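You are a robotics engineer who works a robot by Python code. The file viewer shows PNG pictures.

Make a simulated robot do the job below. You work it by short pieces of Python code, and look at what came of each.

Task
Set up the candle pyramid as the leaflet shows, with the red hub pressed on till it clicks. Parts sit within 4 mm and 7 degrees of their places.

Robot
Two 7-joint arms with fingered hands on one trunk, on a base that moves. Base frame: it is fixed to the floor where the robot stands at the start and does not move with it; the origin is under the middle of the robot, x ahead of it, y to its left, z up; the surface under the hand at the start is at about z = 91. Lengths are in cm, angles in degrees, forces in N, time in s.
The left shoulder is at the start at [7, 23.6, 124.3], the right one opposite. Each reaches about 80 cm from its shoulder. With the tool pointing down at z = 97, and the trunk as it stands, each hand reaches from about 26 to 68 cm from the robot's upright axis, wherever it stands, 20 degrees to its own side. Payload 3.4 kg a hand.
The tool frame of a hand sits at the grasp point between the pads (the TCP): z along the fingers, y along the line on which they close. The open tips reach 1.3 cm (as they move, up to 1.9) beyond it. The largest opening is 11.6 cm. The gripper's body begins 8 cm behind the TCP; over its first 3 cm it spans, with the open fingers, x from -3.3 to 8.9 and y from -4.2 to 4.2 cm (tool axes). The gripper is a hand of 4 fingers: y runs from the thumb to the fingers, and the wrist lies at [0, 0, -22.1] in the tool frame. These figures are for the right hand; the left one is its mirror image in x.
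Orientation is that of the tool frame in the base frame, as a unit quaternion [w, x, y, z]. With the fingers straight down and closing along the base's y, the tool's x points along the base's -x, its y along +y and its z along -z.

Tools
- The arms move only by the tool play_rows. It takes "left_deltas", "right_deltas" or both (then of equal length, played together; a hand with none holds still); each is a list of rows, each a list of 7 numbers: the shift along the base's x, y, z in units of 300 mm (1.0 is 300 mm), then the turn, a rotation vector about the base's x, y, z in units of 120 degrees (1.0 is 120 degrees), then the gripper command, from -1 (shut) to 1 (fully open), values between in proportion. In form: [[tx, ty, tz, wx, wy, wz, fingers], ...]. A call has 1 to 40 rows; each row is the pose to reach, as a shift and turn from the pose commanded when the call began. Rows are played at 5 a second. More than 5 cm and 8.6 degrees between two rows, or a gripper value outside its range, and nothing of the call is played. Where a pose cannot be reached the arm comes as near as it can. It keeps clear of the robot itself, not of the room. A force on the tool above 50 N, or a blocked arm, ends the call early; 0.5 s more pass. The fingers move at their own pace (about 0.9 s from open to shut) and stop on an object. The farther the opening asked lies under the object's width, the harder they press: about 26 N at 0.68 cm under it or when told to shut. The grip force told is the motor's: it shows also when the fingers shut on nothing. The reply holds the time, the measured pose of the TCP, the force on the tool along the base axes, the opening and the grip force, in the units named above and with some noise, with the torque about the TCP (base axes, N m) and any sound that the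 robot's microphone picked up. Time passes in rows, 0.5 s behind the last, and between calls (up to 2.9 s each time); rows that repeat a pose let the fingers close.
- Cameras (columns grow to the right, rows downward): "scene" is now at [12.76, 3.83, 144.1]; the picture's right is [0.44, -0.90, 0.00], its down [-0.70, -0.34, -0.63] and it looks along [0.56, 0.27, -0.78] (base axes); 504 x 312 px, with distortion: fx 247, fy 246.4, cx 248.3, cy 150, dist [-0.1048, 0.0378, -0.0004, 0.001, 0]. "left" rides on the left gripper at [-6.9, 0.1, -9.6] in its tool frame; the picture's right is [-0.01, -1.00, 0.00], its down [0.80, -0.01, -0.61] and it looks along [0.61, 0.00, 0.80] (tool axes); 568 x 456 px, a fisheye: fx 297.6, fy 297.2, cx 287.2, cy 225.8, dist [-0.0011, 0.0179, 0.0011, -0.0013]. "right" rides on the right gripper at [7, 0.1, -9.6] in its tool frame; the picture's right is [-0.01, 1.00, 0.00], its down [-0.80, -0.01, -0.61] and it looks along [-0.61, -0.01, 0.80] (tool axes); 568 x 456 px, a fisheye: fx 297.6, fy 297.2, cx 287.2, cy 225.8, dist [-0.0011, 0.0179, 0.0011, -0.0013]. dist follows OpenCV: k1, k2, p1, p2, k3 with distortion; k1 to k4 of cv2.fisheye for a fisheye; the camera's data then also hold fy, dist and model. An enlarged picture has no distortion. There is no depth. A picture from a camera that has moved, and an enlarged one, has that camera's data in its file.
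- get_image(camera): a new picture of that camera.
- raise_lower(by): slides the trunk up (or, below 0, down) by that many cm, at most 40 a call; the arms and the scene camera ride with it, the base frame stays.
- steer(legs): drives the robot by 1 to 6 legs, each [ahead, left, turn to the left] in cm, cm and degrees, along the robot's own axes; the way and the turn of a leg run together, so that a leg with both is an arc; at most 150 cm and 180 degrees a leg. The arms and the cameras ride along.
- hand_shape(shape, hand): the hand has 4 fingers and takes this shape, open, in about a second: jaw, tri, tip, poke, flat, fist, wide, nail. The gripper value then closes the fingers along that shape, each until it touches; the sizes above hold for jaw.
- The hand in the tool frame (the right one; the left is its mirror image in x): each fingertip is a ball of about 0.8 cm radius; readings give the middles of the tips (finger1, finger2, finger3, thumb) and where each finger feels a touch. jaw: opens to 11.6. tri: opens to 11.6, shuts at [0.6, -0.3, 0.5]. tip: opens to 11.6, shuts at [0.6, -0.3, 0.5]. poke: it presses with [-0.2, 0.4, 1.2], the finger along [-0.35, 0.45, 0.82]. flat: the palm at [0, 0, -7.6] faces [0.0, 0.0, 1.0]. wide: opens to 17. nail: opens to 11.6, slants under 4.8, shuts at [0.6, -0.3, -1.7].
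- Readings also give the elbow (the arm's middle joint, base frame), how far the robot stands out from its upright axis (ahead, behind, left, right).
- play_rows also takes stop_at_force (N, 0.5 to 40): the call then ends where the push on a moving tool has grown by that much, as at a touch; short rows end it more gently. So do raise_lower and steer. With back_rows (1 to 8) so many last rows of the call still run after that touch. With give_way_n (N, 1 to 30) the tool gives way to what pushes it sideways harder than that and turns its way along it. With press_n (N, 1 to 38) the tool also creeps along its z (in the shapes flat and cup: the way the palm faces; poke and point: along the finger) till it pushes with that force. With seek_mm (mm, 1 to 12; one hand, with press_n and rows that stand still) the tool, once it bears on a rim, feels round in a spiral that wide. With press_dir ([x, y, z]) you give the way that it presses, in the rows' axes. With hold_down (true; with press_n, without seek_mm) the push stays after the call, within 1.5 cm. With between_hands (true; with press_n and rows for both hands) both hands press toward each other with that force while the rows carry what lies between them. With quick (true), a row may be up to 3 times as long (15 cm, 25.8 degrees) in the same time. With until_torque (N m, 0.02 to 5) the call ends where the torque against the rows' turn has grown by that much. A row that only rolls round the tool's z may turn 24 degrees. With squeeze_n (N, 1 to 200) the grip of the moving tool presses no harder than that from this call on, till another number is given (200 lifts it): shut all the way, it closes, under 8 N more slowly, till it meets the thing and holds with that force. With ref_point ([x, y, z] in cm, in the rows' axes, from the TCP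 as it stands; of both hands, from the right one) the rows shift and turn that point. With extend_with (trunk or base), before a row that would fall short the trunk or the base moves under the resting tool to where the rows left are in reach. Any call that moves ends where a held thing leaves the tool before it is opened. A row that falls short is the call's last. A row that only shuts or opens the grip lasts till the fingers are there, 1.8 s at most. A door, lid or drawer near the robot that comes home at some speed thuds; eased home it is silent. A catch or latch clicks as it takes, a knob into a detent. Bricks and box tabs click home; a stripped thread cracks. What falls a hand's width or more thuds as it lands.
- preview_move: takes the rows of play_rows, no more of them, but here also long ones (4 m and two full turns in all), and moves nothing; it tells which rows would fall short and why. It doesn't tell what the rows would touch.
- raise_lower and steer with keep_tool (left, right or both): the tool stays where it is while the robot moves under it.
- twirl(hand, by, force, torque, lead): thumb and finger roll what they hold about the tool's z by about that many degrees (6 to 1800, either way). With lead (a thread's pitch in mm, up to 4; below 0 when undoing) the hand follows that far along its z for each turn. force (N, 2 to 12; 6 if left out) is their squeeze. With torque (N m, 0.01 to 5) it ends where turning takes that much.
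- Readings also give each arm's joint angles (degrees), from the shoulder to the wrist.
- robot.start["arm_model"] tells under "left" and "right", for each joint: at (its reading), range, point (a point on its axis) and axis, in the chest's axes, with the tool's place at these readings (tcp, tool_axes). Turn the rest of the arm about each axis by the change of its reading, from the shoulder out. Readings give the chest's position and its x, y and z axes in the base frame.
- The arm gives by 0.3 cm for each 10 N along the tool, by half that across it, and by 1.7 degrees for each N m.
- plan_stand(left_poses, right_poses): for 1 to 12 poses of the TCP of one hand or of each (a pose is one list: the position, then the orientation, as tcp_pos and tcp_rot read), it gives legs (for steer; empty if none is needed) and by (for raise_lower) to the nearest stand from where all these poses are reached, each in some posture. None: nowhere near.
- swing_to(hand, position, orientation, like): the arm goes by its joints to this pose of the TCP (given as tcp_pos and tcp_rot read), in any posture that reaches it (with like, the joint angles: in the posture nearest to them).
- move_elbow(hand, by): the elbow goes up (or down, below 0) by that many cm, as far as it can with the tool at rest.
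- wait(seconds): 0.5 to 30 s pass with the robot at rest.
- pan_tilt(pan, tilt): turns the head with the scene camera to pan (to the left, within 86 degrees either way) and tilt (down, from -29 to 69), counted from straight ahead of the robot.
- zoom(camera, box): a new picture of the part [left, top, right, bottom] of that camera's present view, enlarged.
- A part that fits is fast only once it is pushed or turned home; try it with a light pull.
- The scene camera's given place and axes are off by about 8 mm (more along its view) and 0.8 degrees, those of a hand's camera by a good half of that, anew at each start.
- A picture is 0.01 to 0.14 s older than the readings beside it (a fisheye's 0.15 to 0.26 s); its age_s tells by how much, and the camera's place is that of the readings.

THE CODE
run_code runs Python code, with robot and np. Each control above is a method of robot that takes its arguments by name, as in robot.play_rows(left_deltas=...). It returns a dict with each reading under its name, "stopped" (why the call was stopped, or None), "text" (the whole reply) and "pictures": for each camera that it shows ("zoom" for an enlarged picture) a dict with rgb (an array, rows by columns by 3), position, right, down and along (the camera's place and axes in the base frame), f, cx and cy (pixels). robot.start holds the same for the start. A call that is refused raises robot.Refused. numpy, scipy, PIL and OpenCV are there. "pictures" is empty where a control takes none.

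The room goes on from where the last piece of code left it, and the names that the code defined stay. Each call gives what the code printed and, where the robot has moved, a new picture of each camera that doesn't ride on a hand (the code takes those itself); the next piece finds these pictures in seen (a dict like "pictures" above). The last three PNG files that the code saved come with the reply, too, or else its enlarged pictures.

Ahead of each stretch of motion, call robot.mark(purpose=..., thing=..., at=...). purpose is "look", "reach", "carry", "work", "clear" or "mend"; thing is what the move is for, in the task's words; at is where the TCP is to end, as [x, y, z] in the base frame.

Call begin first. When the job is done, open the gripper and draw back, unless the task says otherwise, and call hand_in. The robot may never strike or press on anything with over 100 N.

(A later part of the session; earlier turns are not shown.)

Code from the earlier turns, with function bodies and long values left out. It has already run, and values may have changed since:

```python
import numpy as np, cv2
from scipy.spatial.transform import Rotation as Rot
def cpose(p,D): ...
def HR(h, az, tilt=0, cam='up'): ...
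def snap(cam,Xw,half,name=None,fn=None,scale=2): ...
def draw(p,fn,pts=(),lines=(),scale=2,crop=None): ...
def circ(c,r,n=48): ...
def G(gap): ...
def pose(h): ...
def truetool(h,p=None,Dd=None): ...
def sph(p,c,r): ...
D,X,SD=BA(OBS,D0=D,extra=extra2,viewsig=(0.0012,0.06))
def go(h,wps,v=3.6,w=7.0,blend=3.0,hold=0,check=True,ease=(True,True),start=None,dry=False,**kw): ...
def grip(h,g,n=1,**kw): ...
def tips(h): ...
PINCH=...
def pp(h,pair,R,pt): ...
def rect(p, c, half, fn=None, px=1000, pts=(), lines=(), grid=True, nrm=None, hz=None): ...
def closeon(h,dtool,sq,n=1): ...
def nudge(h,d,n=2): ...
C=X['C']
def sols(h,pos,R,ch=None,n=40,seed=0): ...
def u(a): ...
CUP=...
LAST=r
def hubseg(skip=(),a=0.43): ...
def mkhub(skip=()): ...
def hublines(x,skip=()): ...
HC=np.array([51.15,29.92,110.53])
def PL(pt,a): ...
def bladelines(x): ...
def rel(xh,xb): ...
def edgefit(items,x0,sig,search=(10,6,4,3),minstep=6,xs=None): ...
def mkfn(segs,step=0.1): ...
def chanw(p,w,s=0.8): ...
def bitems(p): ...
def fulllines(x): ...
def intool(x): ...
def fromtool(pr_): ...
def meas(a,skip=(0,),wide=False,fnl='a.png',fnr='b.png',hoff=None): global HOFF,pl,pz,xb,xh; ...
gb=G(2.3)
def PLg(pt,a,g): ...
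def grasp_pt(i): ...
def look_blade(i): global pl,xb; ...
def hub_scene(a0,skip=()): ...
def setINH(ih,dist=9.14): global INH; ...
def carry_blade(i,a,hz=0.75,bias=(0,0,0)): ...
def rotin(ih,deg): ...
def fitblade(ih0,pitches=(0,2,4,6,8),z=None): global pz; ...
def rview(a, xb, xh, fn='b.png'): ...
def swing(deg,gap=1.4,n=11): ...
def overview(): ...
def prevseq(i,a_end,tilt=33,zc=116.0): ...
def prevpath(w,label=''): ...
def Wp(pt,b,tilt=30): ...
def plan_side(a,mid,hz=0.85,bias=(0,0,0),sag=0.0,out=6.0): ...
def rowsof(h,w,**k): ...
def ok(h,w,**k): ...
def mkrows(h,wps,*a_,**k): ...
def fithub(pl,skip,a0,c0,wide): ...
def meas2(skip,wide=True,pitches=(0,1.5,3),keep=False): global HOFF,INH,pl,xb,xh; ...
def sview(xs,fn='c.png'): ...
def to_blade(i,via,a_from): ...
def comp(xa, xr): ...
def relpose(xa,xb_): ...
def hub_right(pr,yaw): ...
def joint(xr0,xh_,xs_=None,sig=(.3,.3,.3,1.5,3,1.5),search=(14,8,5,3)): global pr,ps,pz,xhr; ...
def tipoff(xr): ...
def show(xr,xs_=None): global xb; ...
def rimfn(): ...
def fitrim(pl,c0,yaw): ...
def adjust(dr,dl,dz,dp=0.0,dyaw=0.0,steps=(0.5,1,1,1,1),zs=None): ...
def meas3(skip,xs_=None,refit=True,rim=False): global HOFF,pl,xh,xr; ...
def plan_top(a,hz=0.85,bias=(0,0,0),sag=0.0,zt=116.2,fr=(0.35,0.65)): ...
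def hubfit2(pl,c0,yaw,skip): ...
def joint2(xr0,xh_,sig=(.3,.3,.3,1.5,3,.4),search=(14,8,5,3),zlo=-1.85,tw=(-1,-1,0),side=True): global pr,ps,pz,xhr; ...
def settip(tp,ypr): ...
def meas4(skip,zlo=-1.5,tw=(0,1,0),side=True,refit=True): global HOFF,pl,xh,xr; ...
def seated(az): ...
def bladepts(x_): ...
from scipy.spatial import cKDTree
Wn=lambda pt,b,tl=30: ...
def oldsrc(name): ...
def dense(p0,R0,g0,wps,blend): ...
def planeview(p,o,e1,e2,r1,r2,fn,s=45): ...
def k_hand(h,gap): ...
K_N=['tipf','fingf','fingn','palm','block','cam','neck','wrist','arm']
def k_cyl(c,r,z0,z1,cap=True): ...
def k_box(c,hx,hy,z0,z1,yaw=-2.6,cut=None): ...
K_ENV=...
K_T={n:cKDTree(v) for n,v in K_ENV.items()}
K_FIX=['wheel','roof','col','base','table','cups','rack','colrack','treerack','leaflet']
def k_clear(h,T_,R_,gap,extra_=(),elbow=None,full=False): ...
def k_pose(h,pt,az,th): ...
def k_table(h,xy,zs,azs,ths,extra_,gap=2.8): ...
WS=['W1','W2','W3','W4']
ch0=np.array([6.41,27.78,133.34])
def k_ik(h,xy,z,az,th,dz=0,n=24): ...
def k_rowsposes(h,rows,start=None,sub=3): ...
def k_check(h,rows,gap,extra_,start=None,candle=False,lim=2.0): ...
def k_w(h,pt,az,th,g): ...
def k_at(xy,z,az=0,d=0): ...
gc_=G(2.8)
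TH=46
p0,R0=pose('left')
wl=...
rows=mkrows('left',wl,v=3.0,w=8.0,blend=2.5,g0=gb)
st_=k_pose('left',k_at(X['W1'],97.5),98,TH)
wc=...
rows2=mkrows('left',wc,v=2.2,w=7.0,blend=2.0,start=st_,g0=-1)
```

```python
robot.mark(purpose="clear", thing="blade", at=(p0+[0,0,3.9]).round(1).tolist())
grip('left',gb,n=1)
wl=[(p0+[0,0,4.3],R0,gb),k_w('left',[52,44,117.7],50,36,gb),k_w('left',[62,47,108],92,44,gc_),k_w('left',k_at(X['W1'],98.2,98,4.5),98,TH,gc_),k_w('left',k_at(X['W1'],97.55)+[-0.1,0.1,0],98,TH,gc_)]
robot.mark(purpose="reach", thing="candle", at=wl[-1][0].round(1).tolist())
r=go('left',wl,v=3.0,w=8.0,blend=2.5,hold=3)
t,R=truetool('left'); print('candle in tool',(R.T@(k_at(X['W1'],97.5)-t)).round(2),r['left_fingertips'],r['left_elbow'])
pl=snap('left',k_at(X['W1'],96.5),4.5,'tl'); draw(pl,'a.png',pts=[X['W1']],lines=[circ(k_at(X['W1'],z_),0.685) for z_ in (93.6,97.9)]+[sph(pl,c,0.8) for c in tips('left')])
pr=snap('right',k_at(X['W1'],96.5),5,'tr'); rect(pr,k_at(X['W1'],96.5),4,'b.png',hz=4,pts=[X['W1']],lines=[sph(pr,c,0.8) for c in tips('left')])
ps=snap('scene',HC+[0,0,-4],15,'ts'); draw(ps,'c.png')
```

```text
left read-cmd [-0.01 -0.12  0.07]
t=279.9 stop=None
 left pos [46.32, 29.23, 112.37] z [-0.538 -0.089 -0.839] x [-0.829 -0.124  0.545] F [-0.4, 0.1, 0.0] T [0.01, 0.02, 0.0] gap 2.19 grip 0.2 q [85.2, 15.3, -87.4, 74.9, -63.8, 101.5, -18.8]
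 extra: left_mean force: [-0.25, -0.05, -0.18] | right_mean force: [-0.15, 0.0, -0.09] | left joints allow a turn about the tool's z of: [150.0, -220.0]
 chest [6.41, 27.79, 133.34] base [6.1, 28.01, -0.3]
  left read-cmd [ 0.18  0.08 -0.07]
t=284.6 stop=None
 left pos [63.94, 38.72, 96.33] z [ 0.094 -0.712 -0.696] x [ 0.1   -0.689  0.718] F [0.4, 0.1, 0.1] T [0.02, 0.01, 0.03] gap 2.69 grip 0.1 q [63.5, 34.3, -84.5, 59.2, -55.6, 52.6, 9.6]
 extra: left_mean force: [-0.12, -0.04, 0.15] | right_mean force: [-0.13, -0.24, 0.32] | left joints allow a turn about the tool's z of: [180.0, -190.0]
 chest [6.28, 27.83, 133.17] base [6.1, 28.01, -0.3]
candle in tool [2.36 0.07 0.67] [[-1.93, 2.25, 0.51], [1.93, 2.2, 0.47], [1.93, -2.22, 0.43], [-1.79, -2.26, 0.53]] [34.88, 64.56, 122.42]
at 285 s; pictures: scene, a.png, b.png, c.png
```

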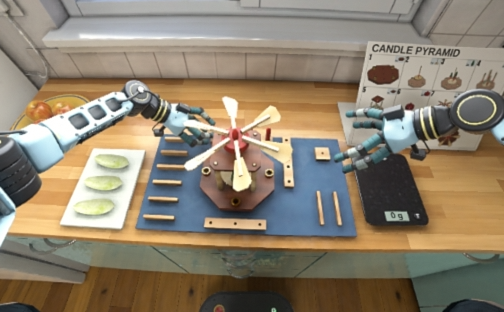

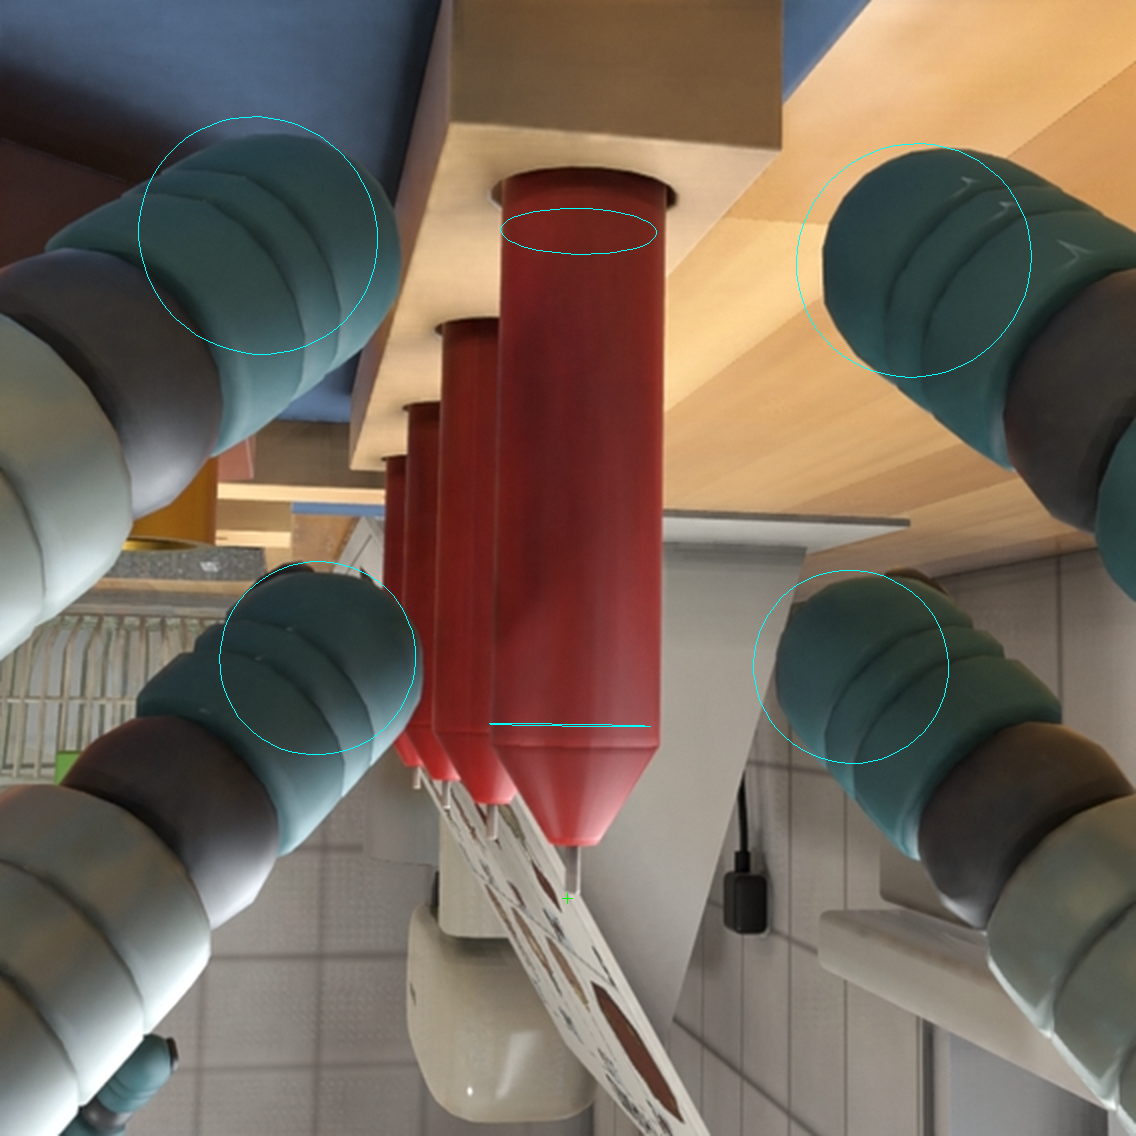

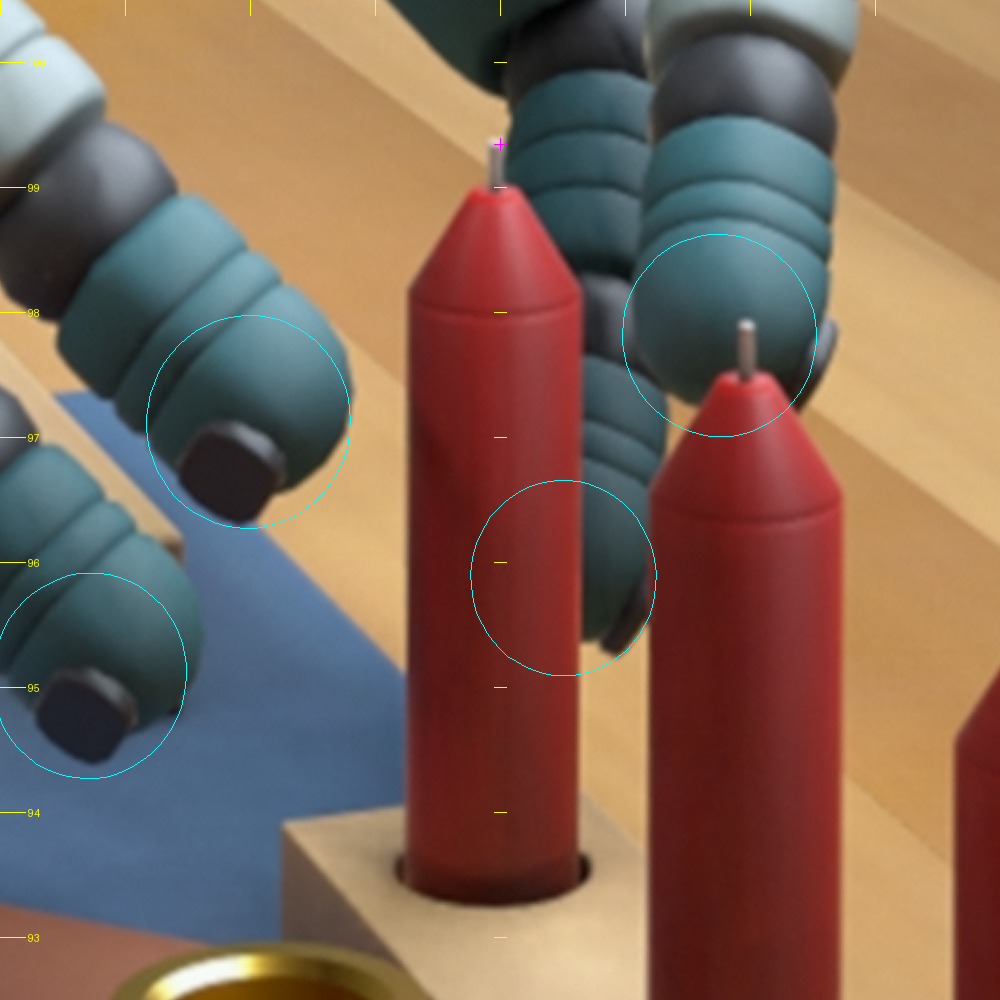

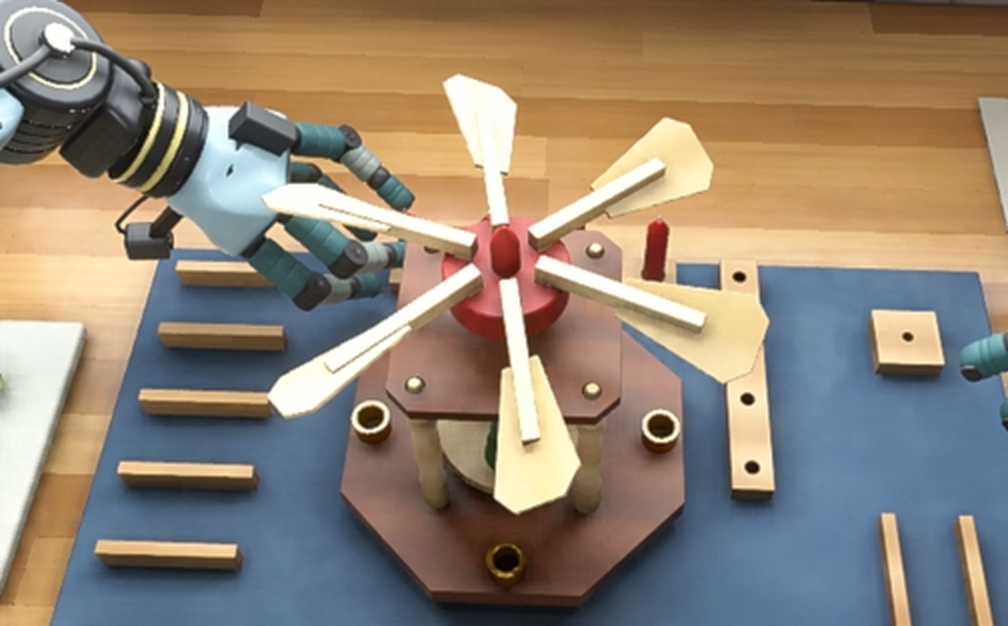

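```python
K_R=0.70
def k_candle(p,c0,z0,z1,ch_=None,rfix=None,search=(14,7,3)):
    cam=cpose(p,D)[1]; e=(np.array([c0[0],c0[1],0])-cam)*[1,1,0]; L=np.linalg.norm(e); e/=L; f_=np.array([-e[1],e[0],0]); zs=np.arange(z0,z1,0.08); zm=(z0+z1)/2
    def fn(x):
        o=[]
        for s in (1,-1):
            al=np.arcsin(x[1]/L); A_=np.array([c0[0],c0[1],0])+x[1]*(s*f_*np.cos(al)-e*np.sin(al))+(x[0]+np.radians(x[2])*(zs[:,None]-zm))*f_+zs[:,None]*[0,0,1]
            o.append((A_,A_+[0,0,.05],A_-0.1*s*f_))
        return tuple(np.vstack([q[i] for q in o]) for i in range(3))
    x_,i_=edgefit([(p,chanw(p,(1,-1.5,0)) if ch_ is None else ch_,fn)],[0,K_R,0],[.4,.05 if rfix is None else 1e-4,3],search=search)
    return x_,f_,e,L,i_
def k_ballfn(p,h,sy,fx,t,R,shift):
    cam=cpose(p,D)[1]; dfi=R@np.array([0,-sy*0.5,0.87]); outy=R[:,1]*sy
    def geo(x): return t+R@np.array([fx,sy*x[3],0.47])+x[:3]+shift
    c=geo(np.array([0,0,0,2.2])); v=(c-cam)/np.linalg.norm(c-cam); a1=np.cross(v,[0,0,1]); a1/=np.linalg.norm(a1); a2=np.cross(v,a1)
    th=np.radians(np.arange(0,360,4)); N=np.cos(th)[:,None]*a1+np.sin(th)[:,None]*a2; Tn=-np.sin(th)[:,None]*a1+np.cos(th)[:,None]*a2
    m=(N@dfi>-0.05)&(N@outy<0.1); N=N[m]; Tn=Tn[m]
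    def fn(x):
        c=geo(x); L=np.linalg.norm(c-cam); A_=c+x[4]*(N*np.sqrt(1-(x[4]/L)**2)-v*x[4]/L); return A_,A_+0.05*Tn,A_-0.1*N
    return fn
def k_rel(h,cxy,views,zr=(95.2,97.0),gap=2.8):
    t,R=truetool(h); fx=PINCH[h,'f'][0]; items=[]; L_=[]
    for p in views:
        x_,f_,e,L,i_=k_candle(p,cxy,*zr); sh=(x_[0]+np.radians(x_[2])*(97.4-sum(zr)/2))*f_
        print('candle: shift %.3f r %.3f tilt %.1f dist %.2f'%(x_[0],x_[1],x_[2],L),i_['inl'],i_['n'])
        fns=[k_ballfn(p,h,sy,fx,t,R,sh) for sy in (1,-1)]; items+=[(p,chanw(p,(-2,1,1)),fn) for fn in fns]; L_.append(fns)
    x_,i_=edgefit(items,[0,0,0,gap/2+.8,.8],[.3,.3,.3,.1,.02],search=(16,8,4,2))
    pin=t+R@np.array([fx,0,0.47])+x_[:3]; d=np.array([cxy[0],cxy[1],0])-pin*[1,1,0]; ef=R[:,2]*[1,1,0]; ef/=np.linalg.norm(ef)
    print('tips fit',x_.round(3),i_['inl'],i_['n'],i_['sd'],'| candle ahead %.3f, along tool y %.3f, pinch z %.2f'%(d@ef,d@R[:,1],pin[2]))
    for p,fns,fn_ in zip(views,L_,('a.png','b.png','c.png')): draw(p,fn_,lines=[[A_,B_] for fn in fns for A_,B_ in zip(*fn(x_)[:2])])
    return d
pl=snap('left',k_at(X['W1'],96.8),3.4,'tl'); pr=snap('right',k_at(X['W1'],96.8),4,'tr')
d=k_rel('left',X['W1'],[pl,pr])
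```

```text
candle: shift 0.056 r 0.699 tilt 0.0 dist 13.78 46 46
candle: shift 0.051 r 0.689 tilt -0.3 dist 46.27 46 46
tips fit [ 0.13  -0.129  0.14   2.276  0.809] 75 92 [0.004, 0.023, 0.004, 0.008, 0.006] | candle ahead 0.323, along tool y 0.178, pinch z 97.45
at 285 s; pictures: a.png, b.png
```

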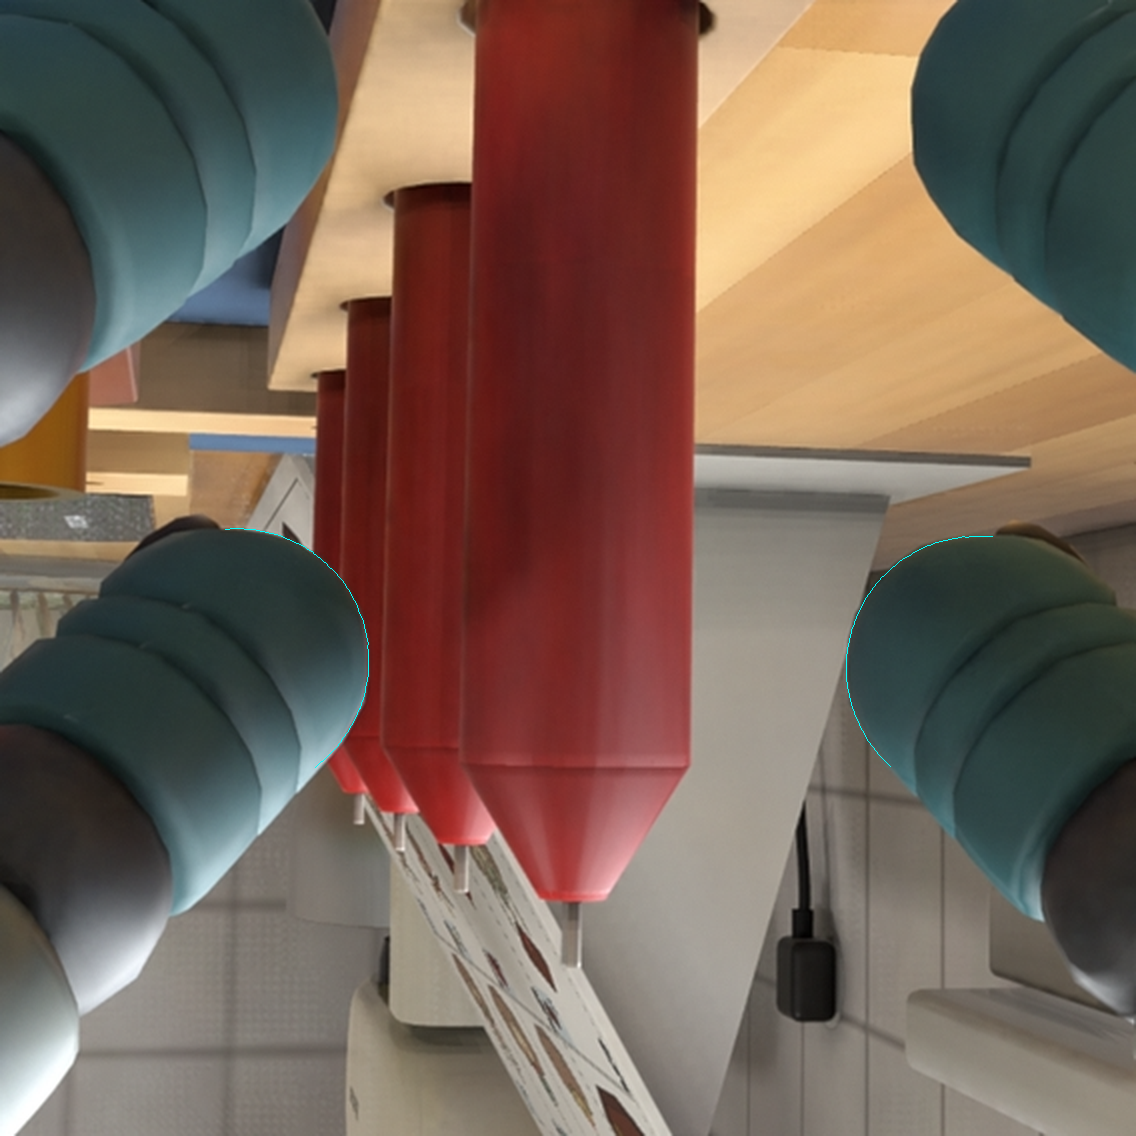

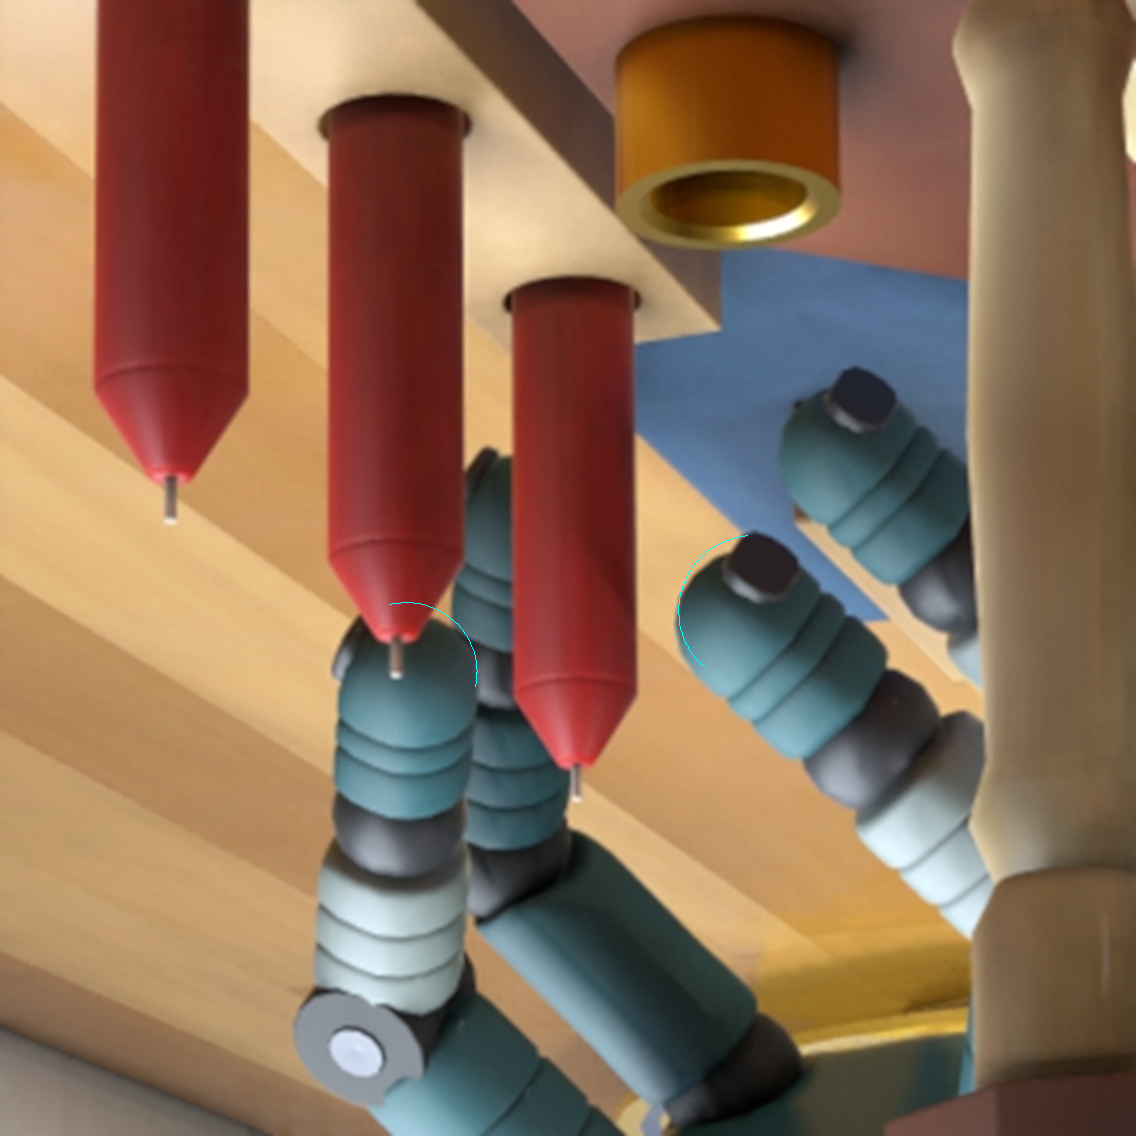

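```python
def k_rel(h,cxy,views,zr=(95.2,97.0),gap=2.9,prior=(0,0,0),sig=.3):
    t,R=truetool(h); fx=PINCH[h,'f'][0]; items=[]; L_=[]; ef=R[:,2]*[1,1,0]; ef/=np.linalg.norm(ef)
    for k,p in enumerate(views):
        x_,f_,e,L,i_=k_candle(p,cxy,*zr); sh=(x_[0]+np.radians(x_[2])*(97.4-sum(zr)/2))*f_
        print('candle: shift %.3f r %.3f tilt %.1f dist %.2f'%(x_[0],x_[1],x_[2],L),i_['inl'],i_['n'])
        if k==0: sh=sh+e*(L*K_R/x_[1]-L); print(' depth by width %.2f'%(L*K_R/x_[1]))
        fns=[k_ballfn(p,h,sy,fx,t,R,sh+R@np.array(prior)) for sy in (1,-1)]
        if k>0: fns=[(lambda f0:(lambda x:f0(x[:5]+np.array([0,0,x[5],0,0]))))(f0) for f0 in fns]
        items+=[(p,chanw(p,(-2,1,1)),fn) for fn in fns]; L_.append(fns)
    x_,i_=edgefit(items,[0,0,0,gap/2+.8,.8,0],[sig,sig,sig,.1,.02,.3],search=(20,10,4,2))
    pin=t+R@(np.array([fx,0,0.47])+prior)+x_[:3]; d=np.array([cxy[0],cxy[1],0])-pin*[1,1,0]
    print('tips fit',x_.round(3),'in tool',(R.T@x_[:3]+prior).round(3),i_['inl'],i_['n'],i_['sd'],'\n=> candle ahead %.3f, along tool y %.3f, pinch z %.2f'%(d@ef,d@R[:,1],pin[2]))
    for p,fns,fn_ in zip(views,L_,('a.png','b.png','c.png')): draw(p,fn_,lines=[[A_,B_] for fn in fns for A_,B_ in zip(*fn(x_)[:2])])
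    return d
d=k_rel('left',X['W1'],[pl,pr])
t,R=truetool('left'); ef=R[:,2]*[1,1,0]; ef/=np.linalg.norm(ef)
r=nudge('left',0.30*ef+0.16*R[:,1],n=2)
pl=snap('left',k_at(X['W1'],96.8),3.4,'tl'); pr=snap('right',k_at(X['W1'],96.8),4,'tr')
d=k_rel('left',X['W1'],[pl,pr])
```

```text
candle: shift 0.056 r 0.699 tilt 0.0 dist 13.78 46 46
 depth by width 13.80
candle: shift 0.051 r 0.689 tilt -0.3 dist 46.27 46 46
tips fit [ 0.137 -0.178  0.139  2.288  0.816  0.161] in tool [ 0.237 -0.11   0.043] 112 125 [0.002, 0.012, 0.004, 0.007, 0.006, 0.009] 
=> candle ahead 0.273, along tool y 0.178, pinch z 97.45
  left read-cmd [-0.02  0.12 -0.01]
t=285.2 stop=None
 left pos [63.62, 38.44, 96.39] z [ 0.096 -0.712 -0.695] x [ 0.099 -0.688  0.719] F [0.1, -1.2, 0.1] T [0.02, -0.01, -0.04] gap 2.69 grip 0.1 q [63.5, 34.5, -84.7, 60.2, -55.8, 52.0, 10.3]
 extra: left joints allow a turn about the tool's z of: [180.0, -190.0]
 chest [6.27, 27.82, 133.17] base [6.1, 28.01, -0.3]
candle: shift -0.098 r 0.693 tilt 0.0 dist 13.39 40 40
 depth by width 13.52
candle: shift 0.072 r 0.690 tilt -0.3 dist 46.28 46 46
tips fit [ 0.282 -0.078  0.144  2.301  0.82   0.109] in tool [ 0.185 -0.268 -0.018] 99 113 [0.003, 0.014, 0.004, 0.007, 0.006, 0.01] 
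=> candle ahead -0.043, along tool y 0.039, pinch z 97.57
at 285 s; pictures: scene, a.png, b.png
```

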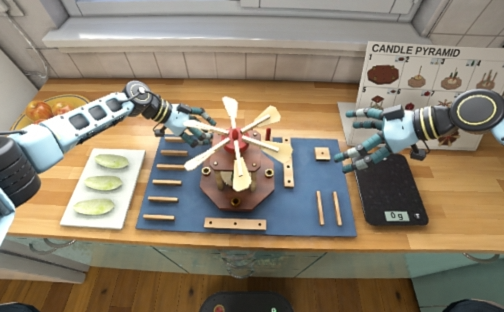

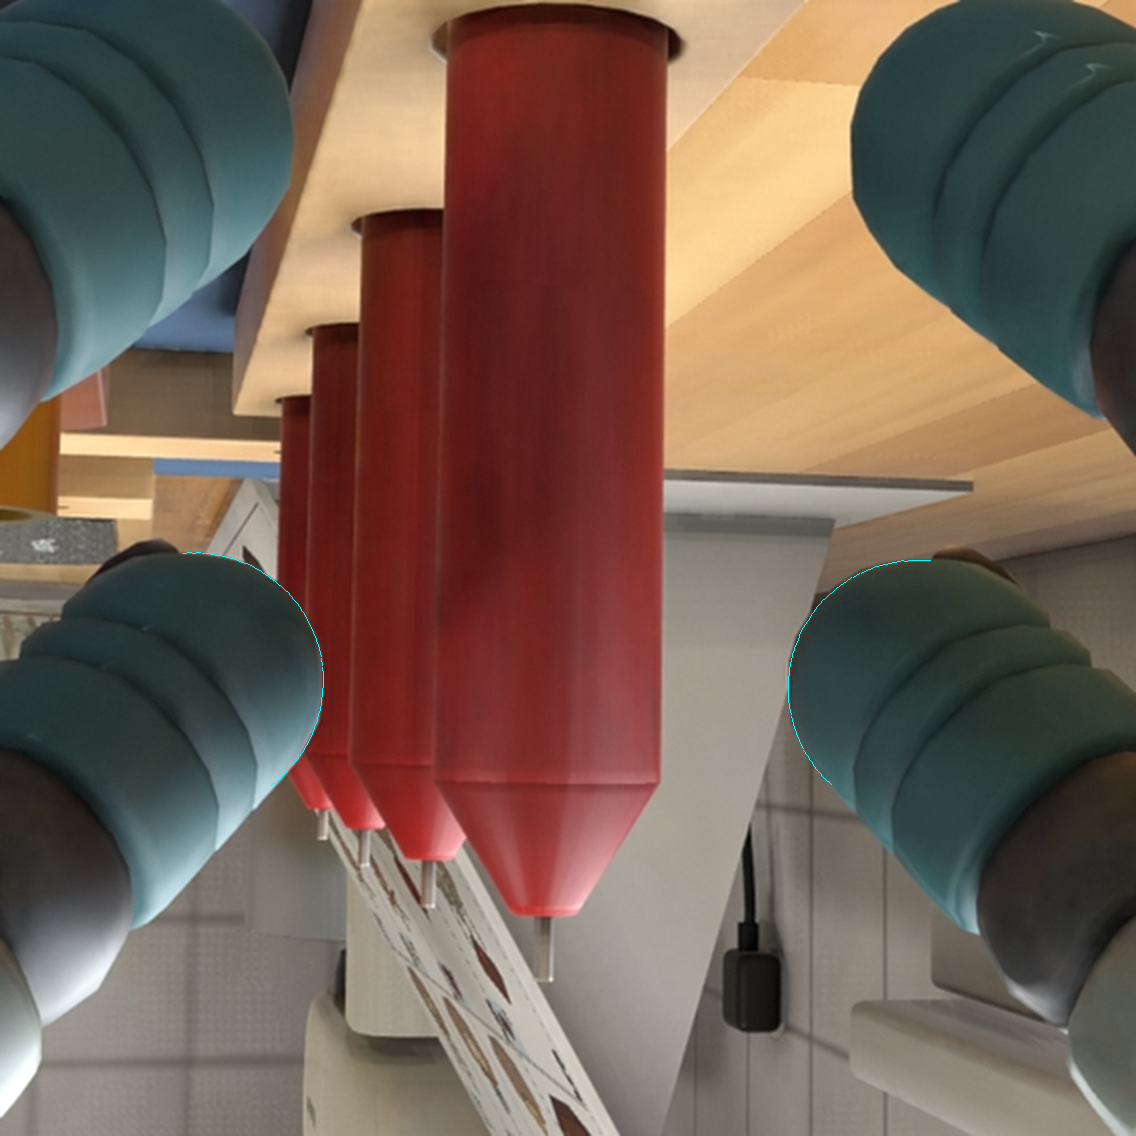

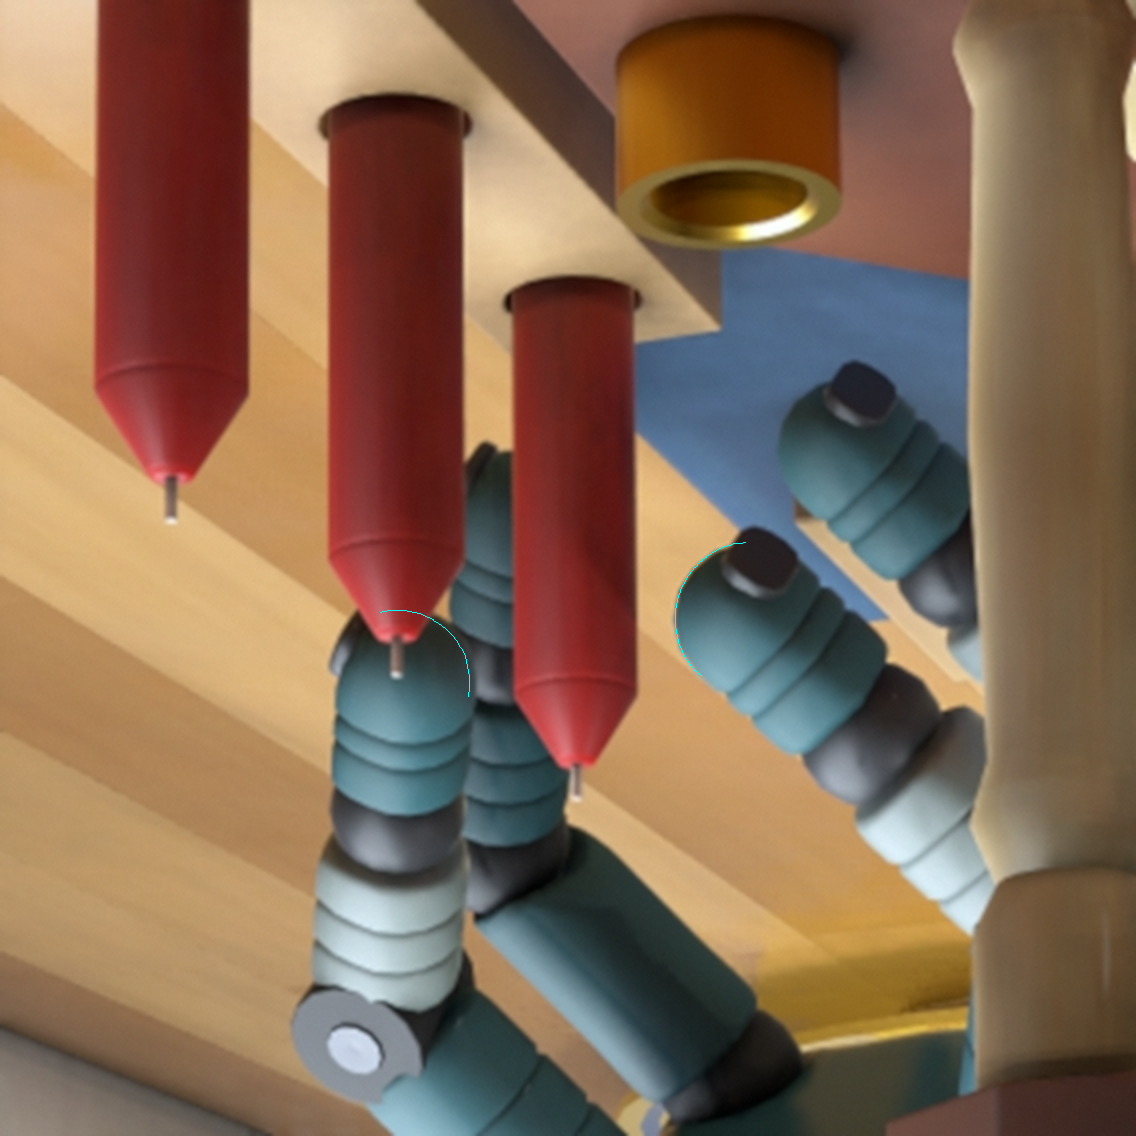

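```python
robot.mark(purpose="reach", thing="candle", at=np.round(pose('left')[0],1).tolist())
r=closeon('left',(0,0,0),3.0,n=2)
print(r['left_touch'])
pl=snap('left',k_at(X['W1'],96.3),4,'tl'); pr=snap('right',k_at(X['W1'],96.8),4,'tr')
for p in (pl,pr): x_,f_,e,L,i_=k_candle(p,X['W1'],95.8,96.8); print(x_.round(3),L*K_R/x_[1],i_['inl'],i_['n'])
draw(pl,'a.png'); draw(pr,'b.png')
```

```text
left read-cmd [-0.04  0.11 -0.  ]
t=286.9 stop=None
 left pos [63.6, 38.43, 96.4] z [ 0.094 -0.712 -0.696] x [ 0.1   -0.689  0.718] F [-0.7, -0.2, -0.1] T [0.0, 0.02, 0.0] gap 0.06 grip 3.0 q [63.5, 34.5, -84.7, 60.2, -55.8, 52.0, 10.3]
 extra: left_mean force: [-0.16, -0.14, 0.16] | left_touch: [-, [1.92, 0.75, 0.48], [1.86, -0.71, 0.53], -] | right_mean force: [-0.01, 0.05, -0.07] | left joints allow a turn about the tool's z of: [180.0, -190.0]
 chest [6.26, 27.82, 133.17] base [6.1, 28.01, -0.3]
[[-1.93, 0.6, 0.36], [1.9, 1.35, 0.49], [1.89, -1.31, 0.58], [-1.89, -0.57, 0.44]]
[None, [1.92, 0.75, 0.48], [1.86, -0.71, 0.53], None]
[-0.057  0.691 -0.183] 13.565522335079631 22 22
[ 0.087  0.687 -0.145] 47.132508236482785 24 25
at 287 s; pictures: scene, a.png, b.png
```

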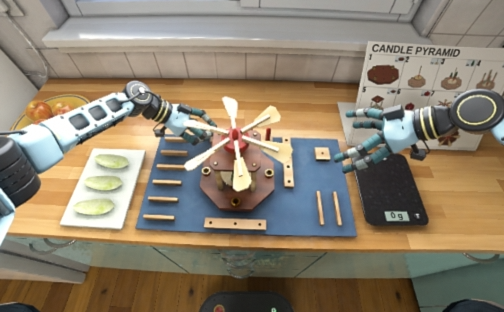

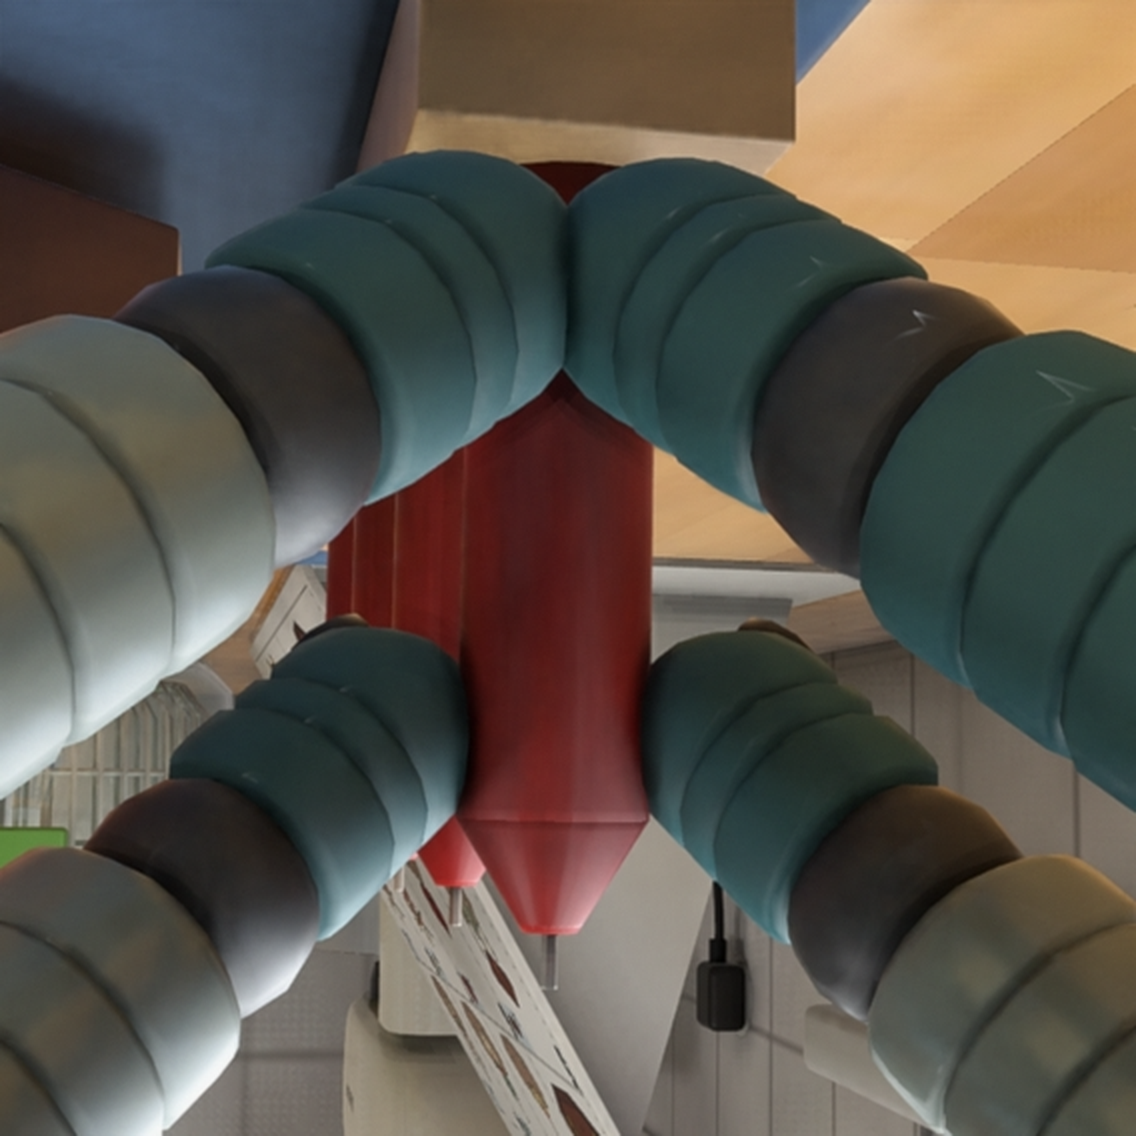

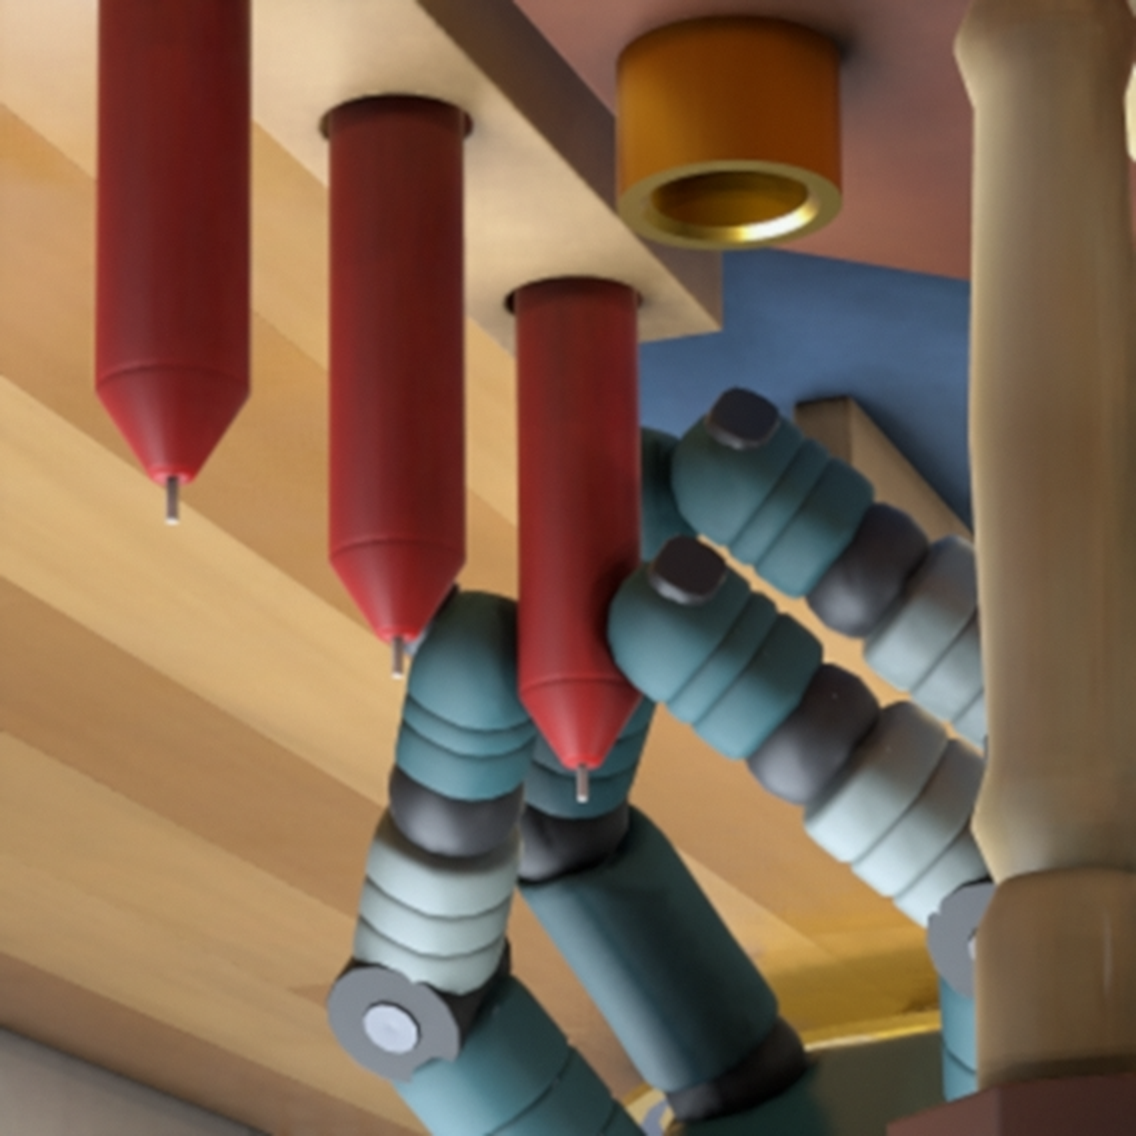

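```python
def k_carry(h,src,pts,th,v=2.2,dry=False,extra_=(),hold=3,blend=2.0):
    p0,R0=pose(h); c_t=R0.T@(k_at(src,97.55)-p0); az0=pts[0][1]; Rref=HR(h,az0,th,'down'); E=R0@Rref.T
    w=[]
    for pt,az in pts:
        R1=Rot.from_euler('z',az-az0,degrees=True).as_matrix()@R0; w.append((np.array(pt,float)-R1@c_t,R1,-1))
    rows=mkrows(h,w,v=v,w=7.0,blend=blend,start=(p0,R0)); k_check(h,rows,1.2,extra_,lim=2.5)
    print(robot.preview_move(**{h+'_deltas':rows})['text'].split('\n')[0])
    if dry: return rows
    robot.mark(purpose="carry", thing="candle", at=(w[-1][0]-[0,0,2.3]).round(1).tolist())
    return go(h,w,v=v,w=7.0,blend=blend,hold=hold,start=(p0,R0))
ptsL=[(k_at(X['W1'],101.3),98),([58,41.3,102.2],95),(k_at(CUP['L'],102.25),92)]
rows=k_carry('left',X['W1'],ptsL,TH,dry=True,extra_=WS[1:]); print(np.round(np.array(rows)*[30,30,30,120,120,120,1],1))
```

```text
11 rows; 0: 0.5 rack/fingn | 1: 1.2 rack/fingn
every row is in reach
[[  0.    0.    0.5   0.    0.    0.   -1. ]
 [  0.    0.    1.7   0.    0.    0.   -1. ]
 [ -0.5   0.4   3.5  -0.   -0.   -0.2  -1. ]
 [ -2.    1.5   4.1   0.    0.   -1.   -1. ]
 [ -3.6   2.7   4.3   0.    0.   -1.8  -1. ]
 [ -5.3   3.8   4.5   0.    0.   -2.6  -1. ]
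 [ -7.3   3.9   4.7   0.    0.   -3.6  -1. ]
 [ -9.1   3.1   4.7   0.    0.   -4.5  -1. ]
 [-10.9   2.2   4.7   0.    0.   -5.3  -1. ]
 [-12.    1.7   4.7   0.    0.   -5.8  -1. ]
 [-12.4   1.5   4.7   0.    0.   -6.   -1. ]]
at 287 s; pictures: scene
```

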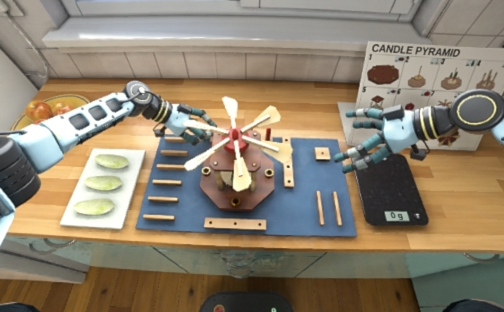

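```python
r=k_carry('left',X['W1'],ptsL,TH,extra_=WS[1:],blend=1.2)
cc=k_at(CUP['L'],97.5)
pl=snap('left',cc,5,'tl'); draw(pl,'a.png',lines=[circ(k_at(CUP['L'],96),r_) for r_ in (1.15,0.85)])
ps=snap('scene',cc+[0,0,1],5,'ts'); rect(ps,cc+[0,0,1],4,'b.png',hz=5,lines=[circ(k_at(CUP['L'],96),r_) for r_ in (1.15,0.85)])
pr=snap('right',cc,6,'tr'); rect(pr,cc+[0,0,1],4,'c.png',hz=5,lines=[circ(k_at(CUP['L'],96),r_) for r_ in (1.15,0.85)])
```

```text
11 rows; 0: 0.5 rack/fingn | 1: 1.2 rack/fingn
every row is in reach
  left read-cmd [ 0.1  -0.15 -0.08]
t=290.4 stop=None
 left pos [51.34, 39.7, 101.02] z [ 0.02  -0.72  -0.694] x [ 0.021 -0.694  0.72 ] F [0.2, -0.7, 0.0] T [-0.03, -0.02, 0.01] gap 0.0 grip 2.2 q [64.9, 59.2, -88.9, 100.6, -62.2, 45.6, 21.0]
 extra: left_mean force: [-0.1, -0.06, 0.08] | left_touch: [-, [1.92, 0.67, 0.52], [1.86, -0.7, 0.54], -] | right_mean force: [-0.23, -0.24, 0.11] | left joints allow a turn about the tool's z of: [200.0, -180.0]
 chest [6.28, 27.8, 133.38] base [6.1, 28.01, -0.3]
at 290 s; pictures: scene, a.png, b.png, c.png
```

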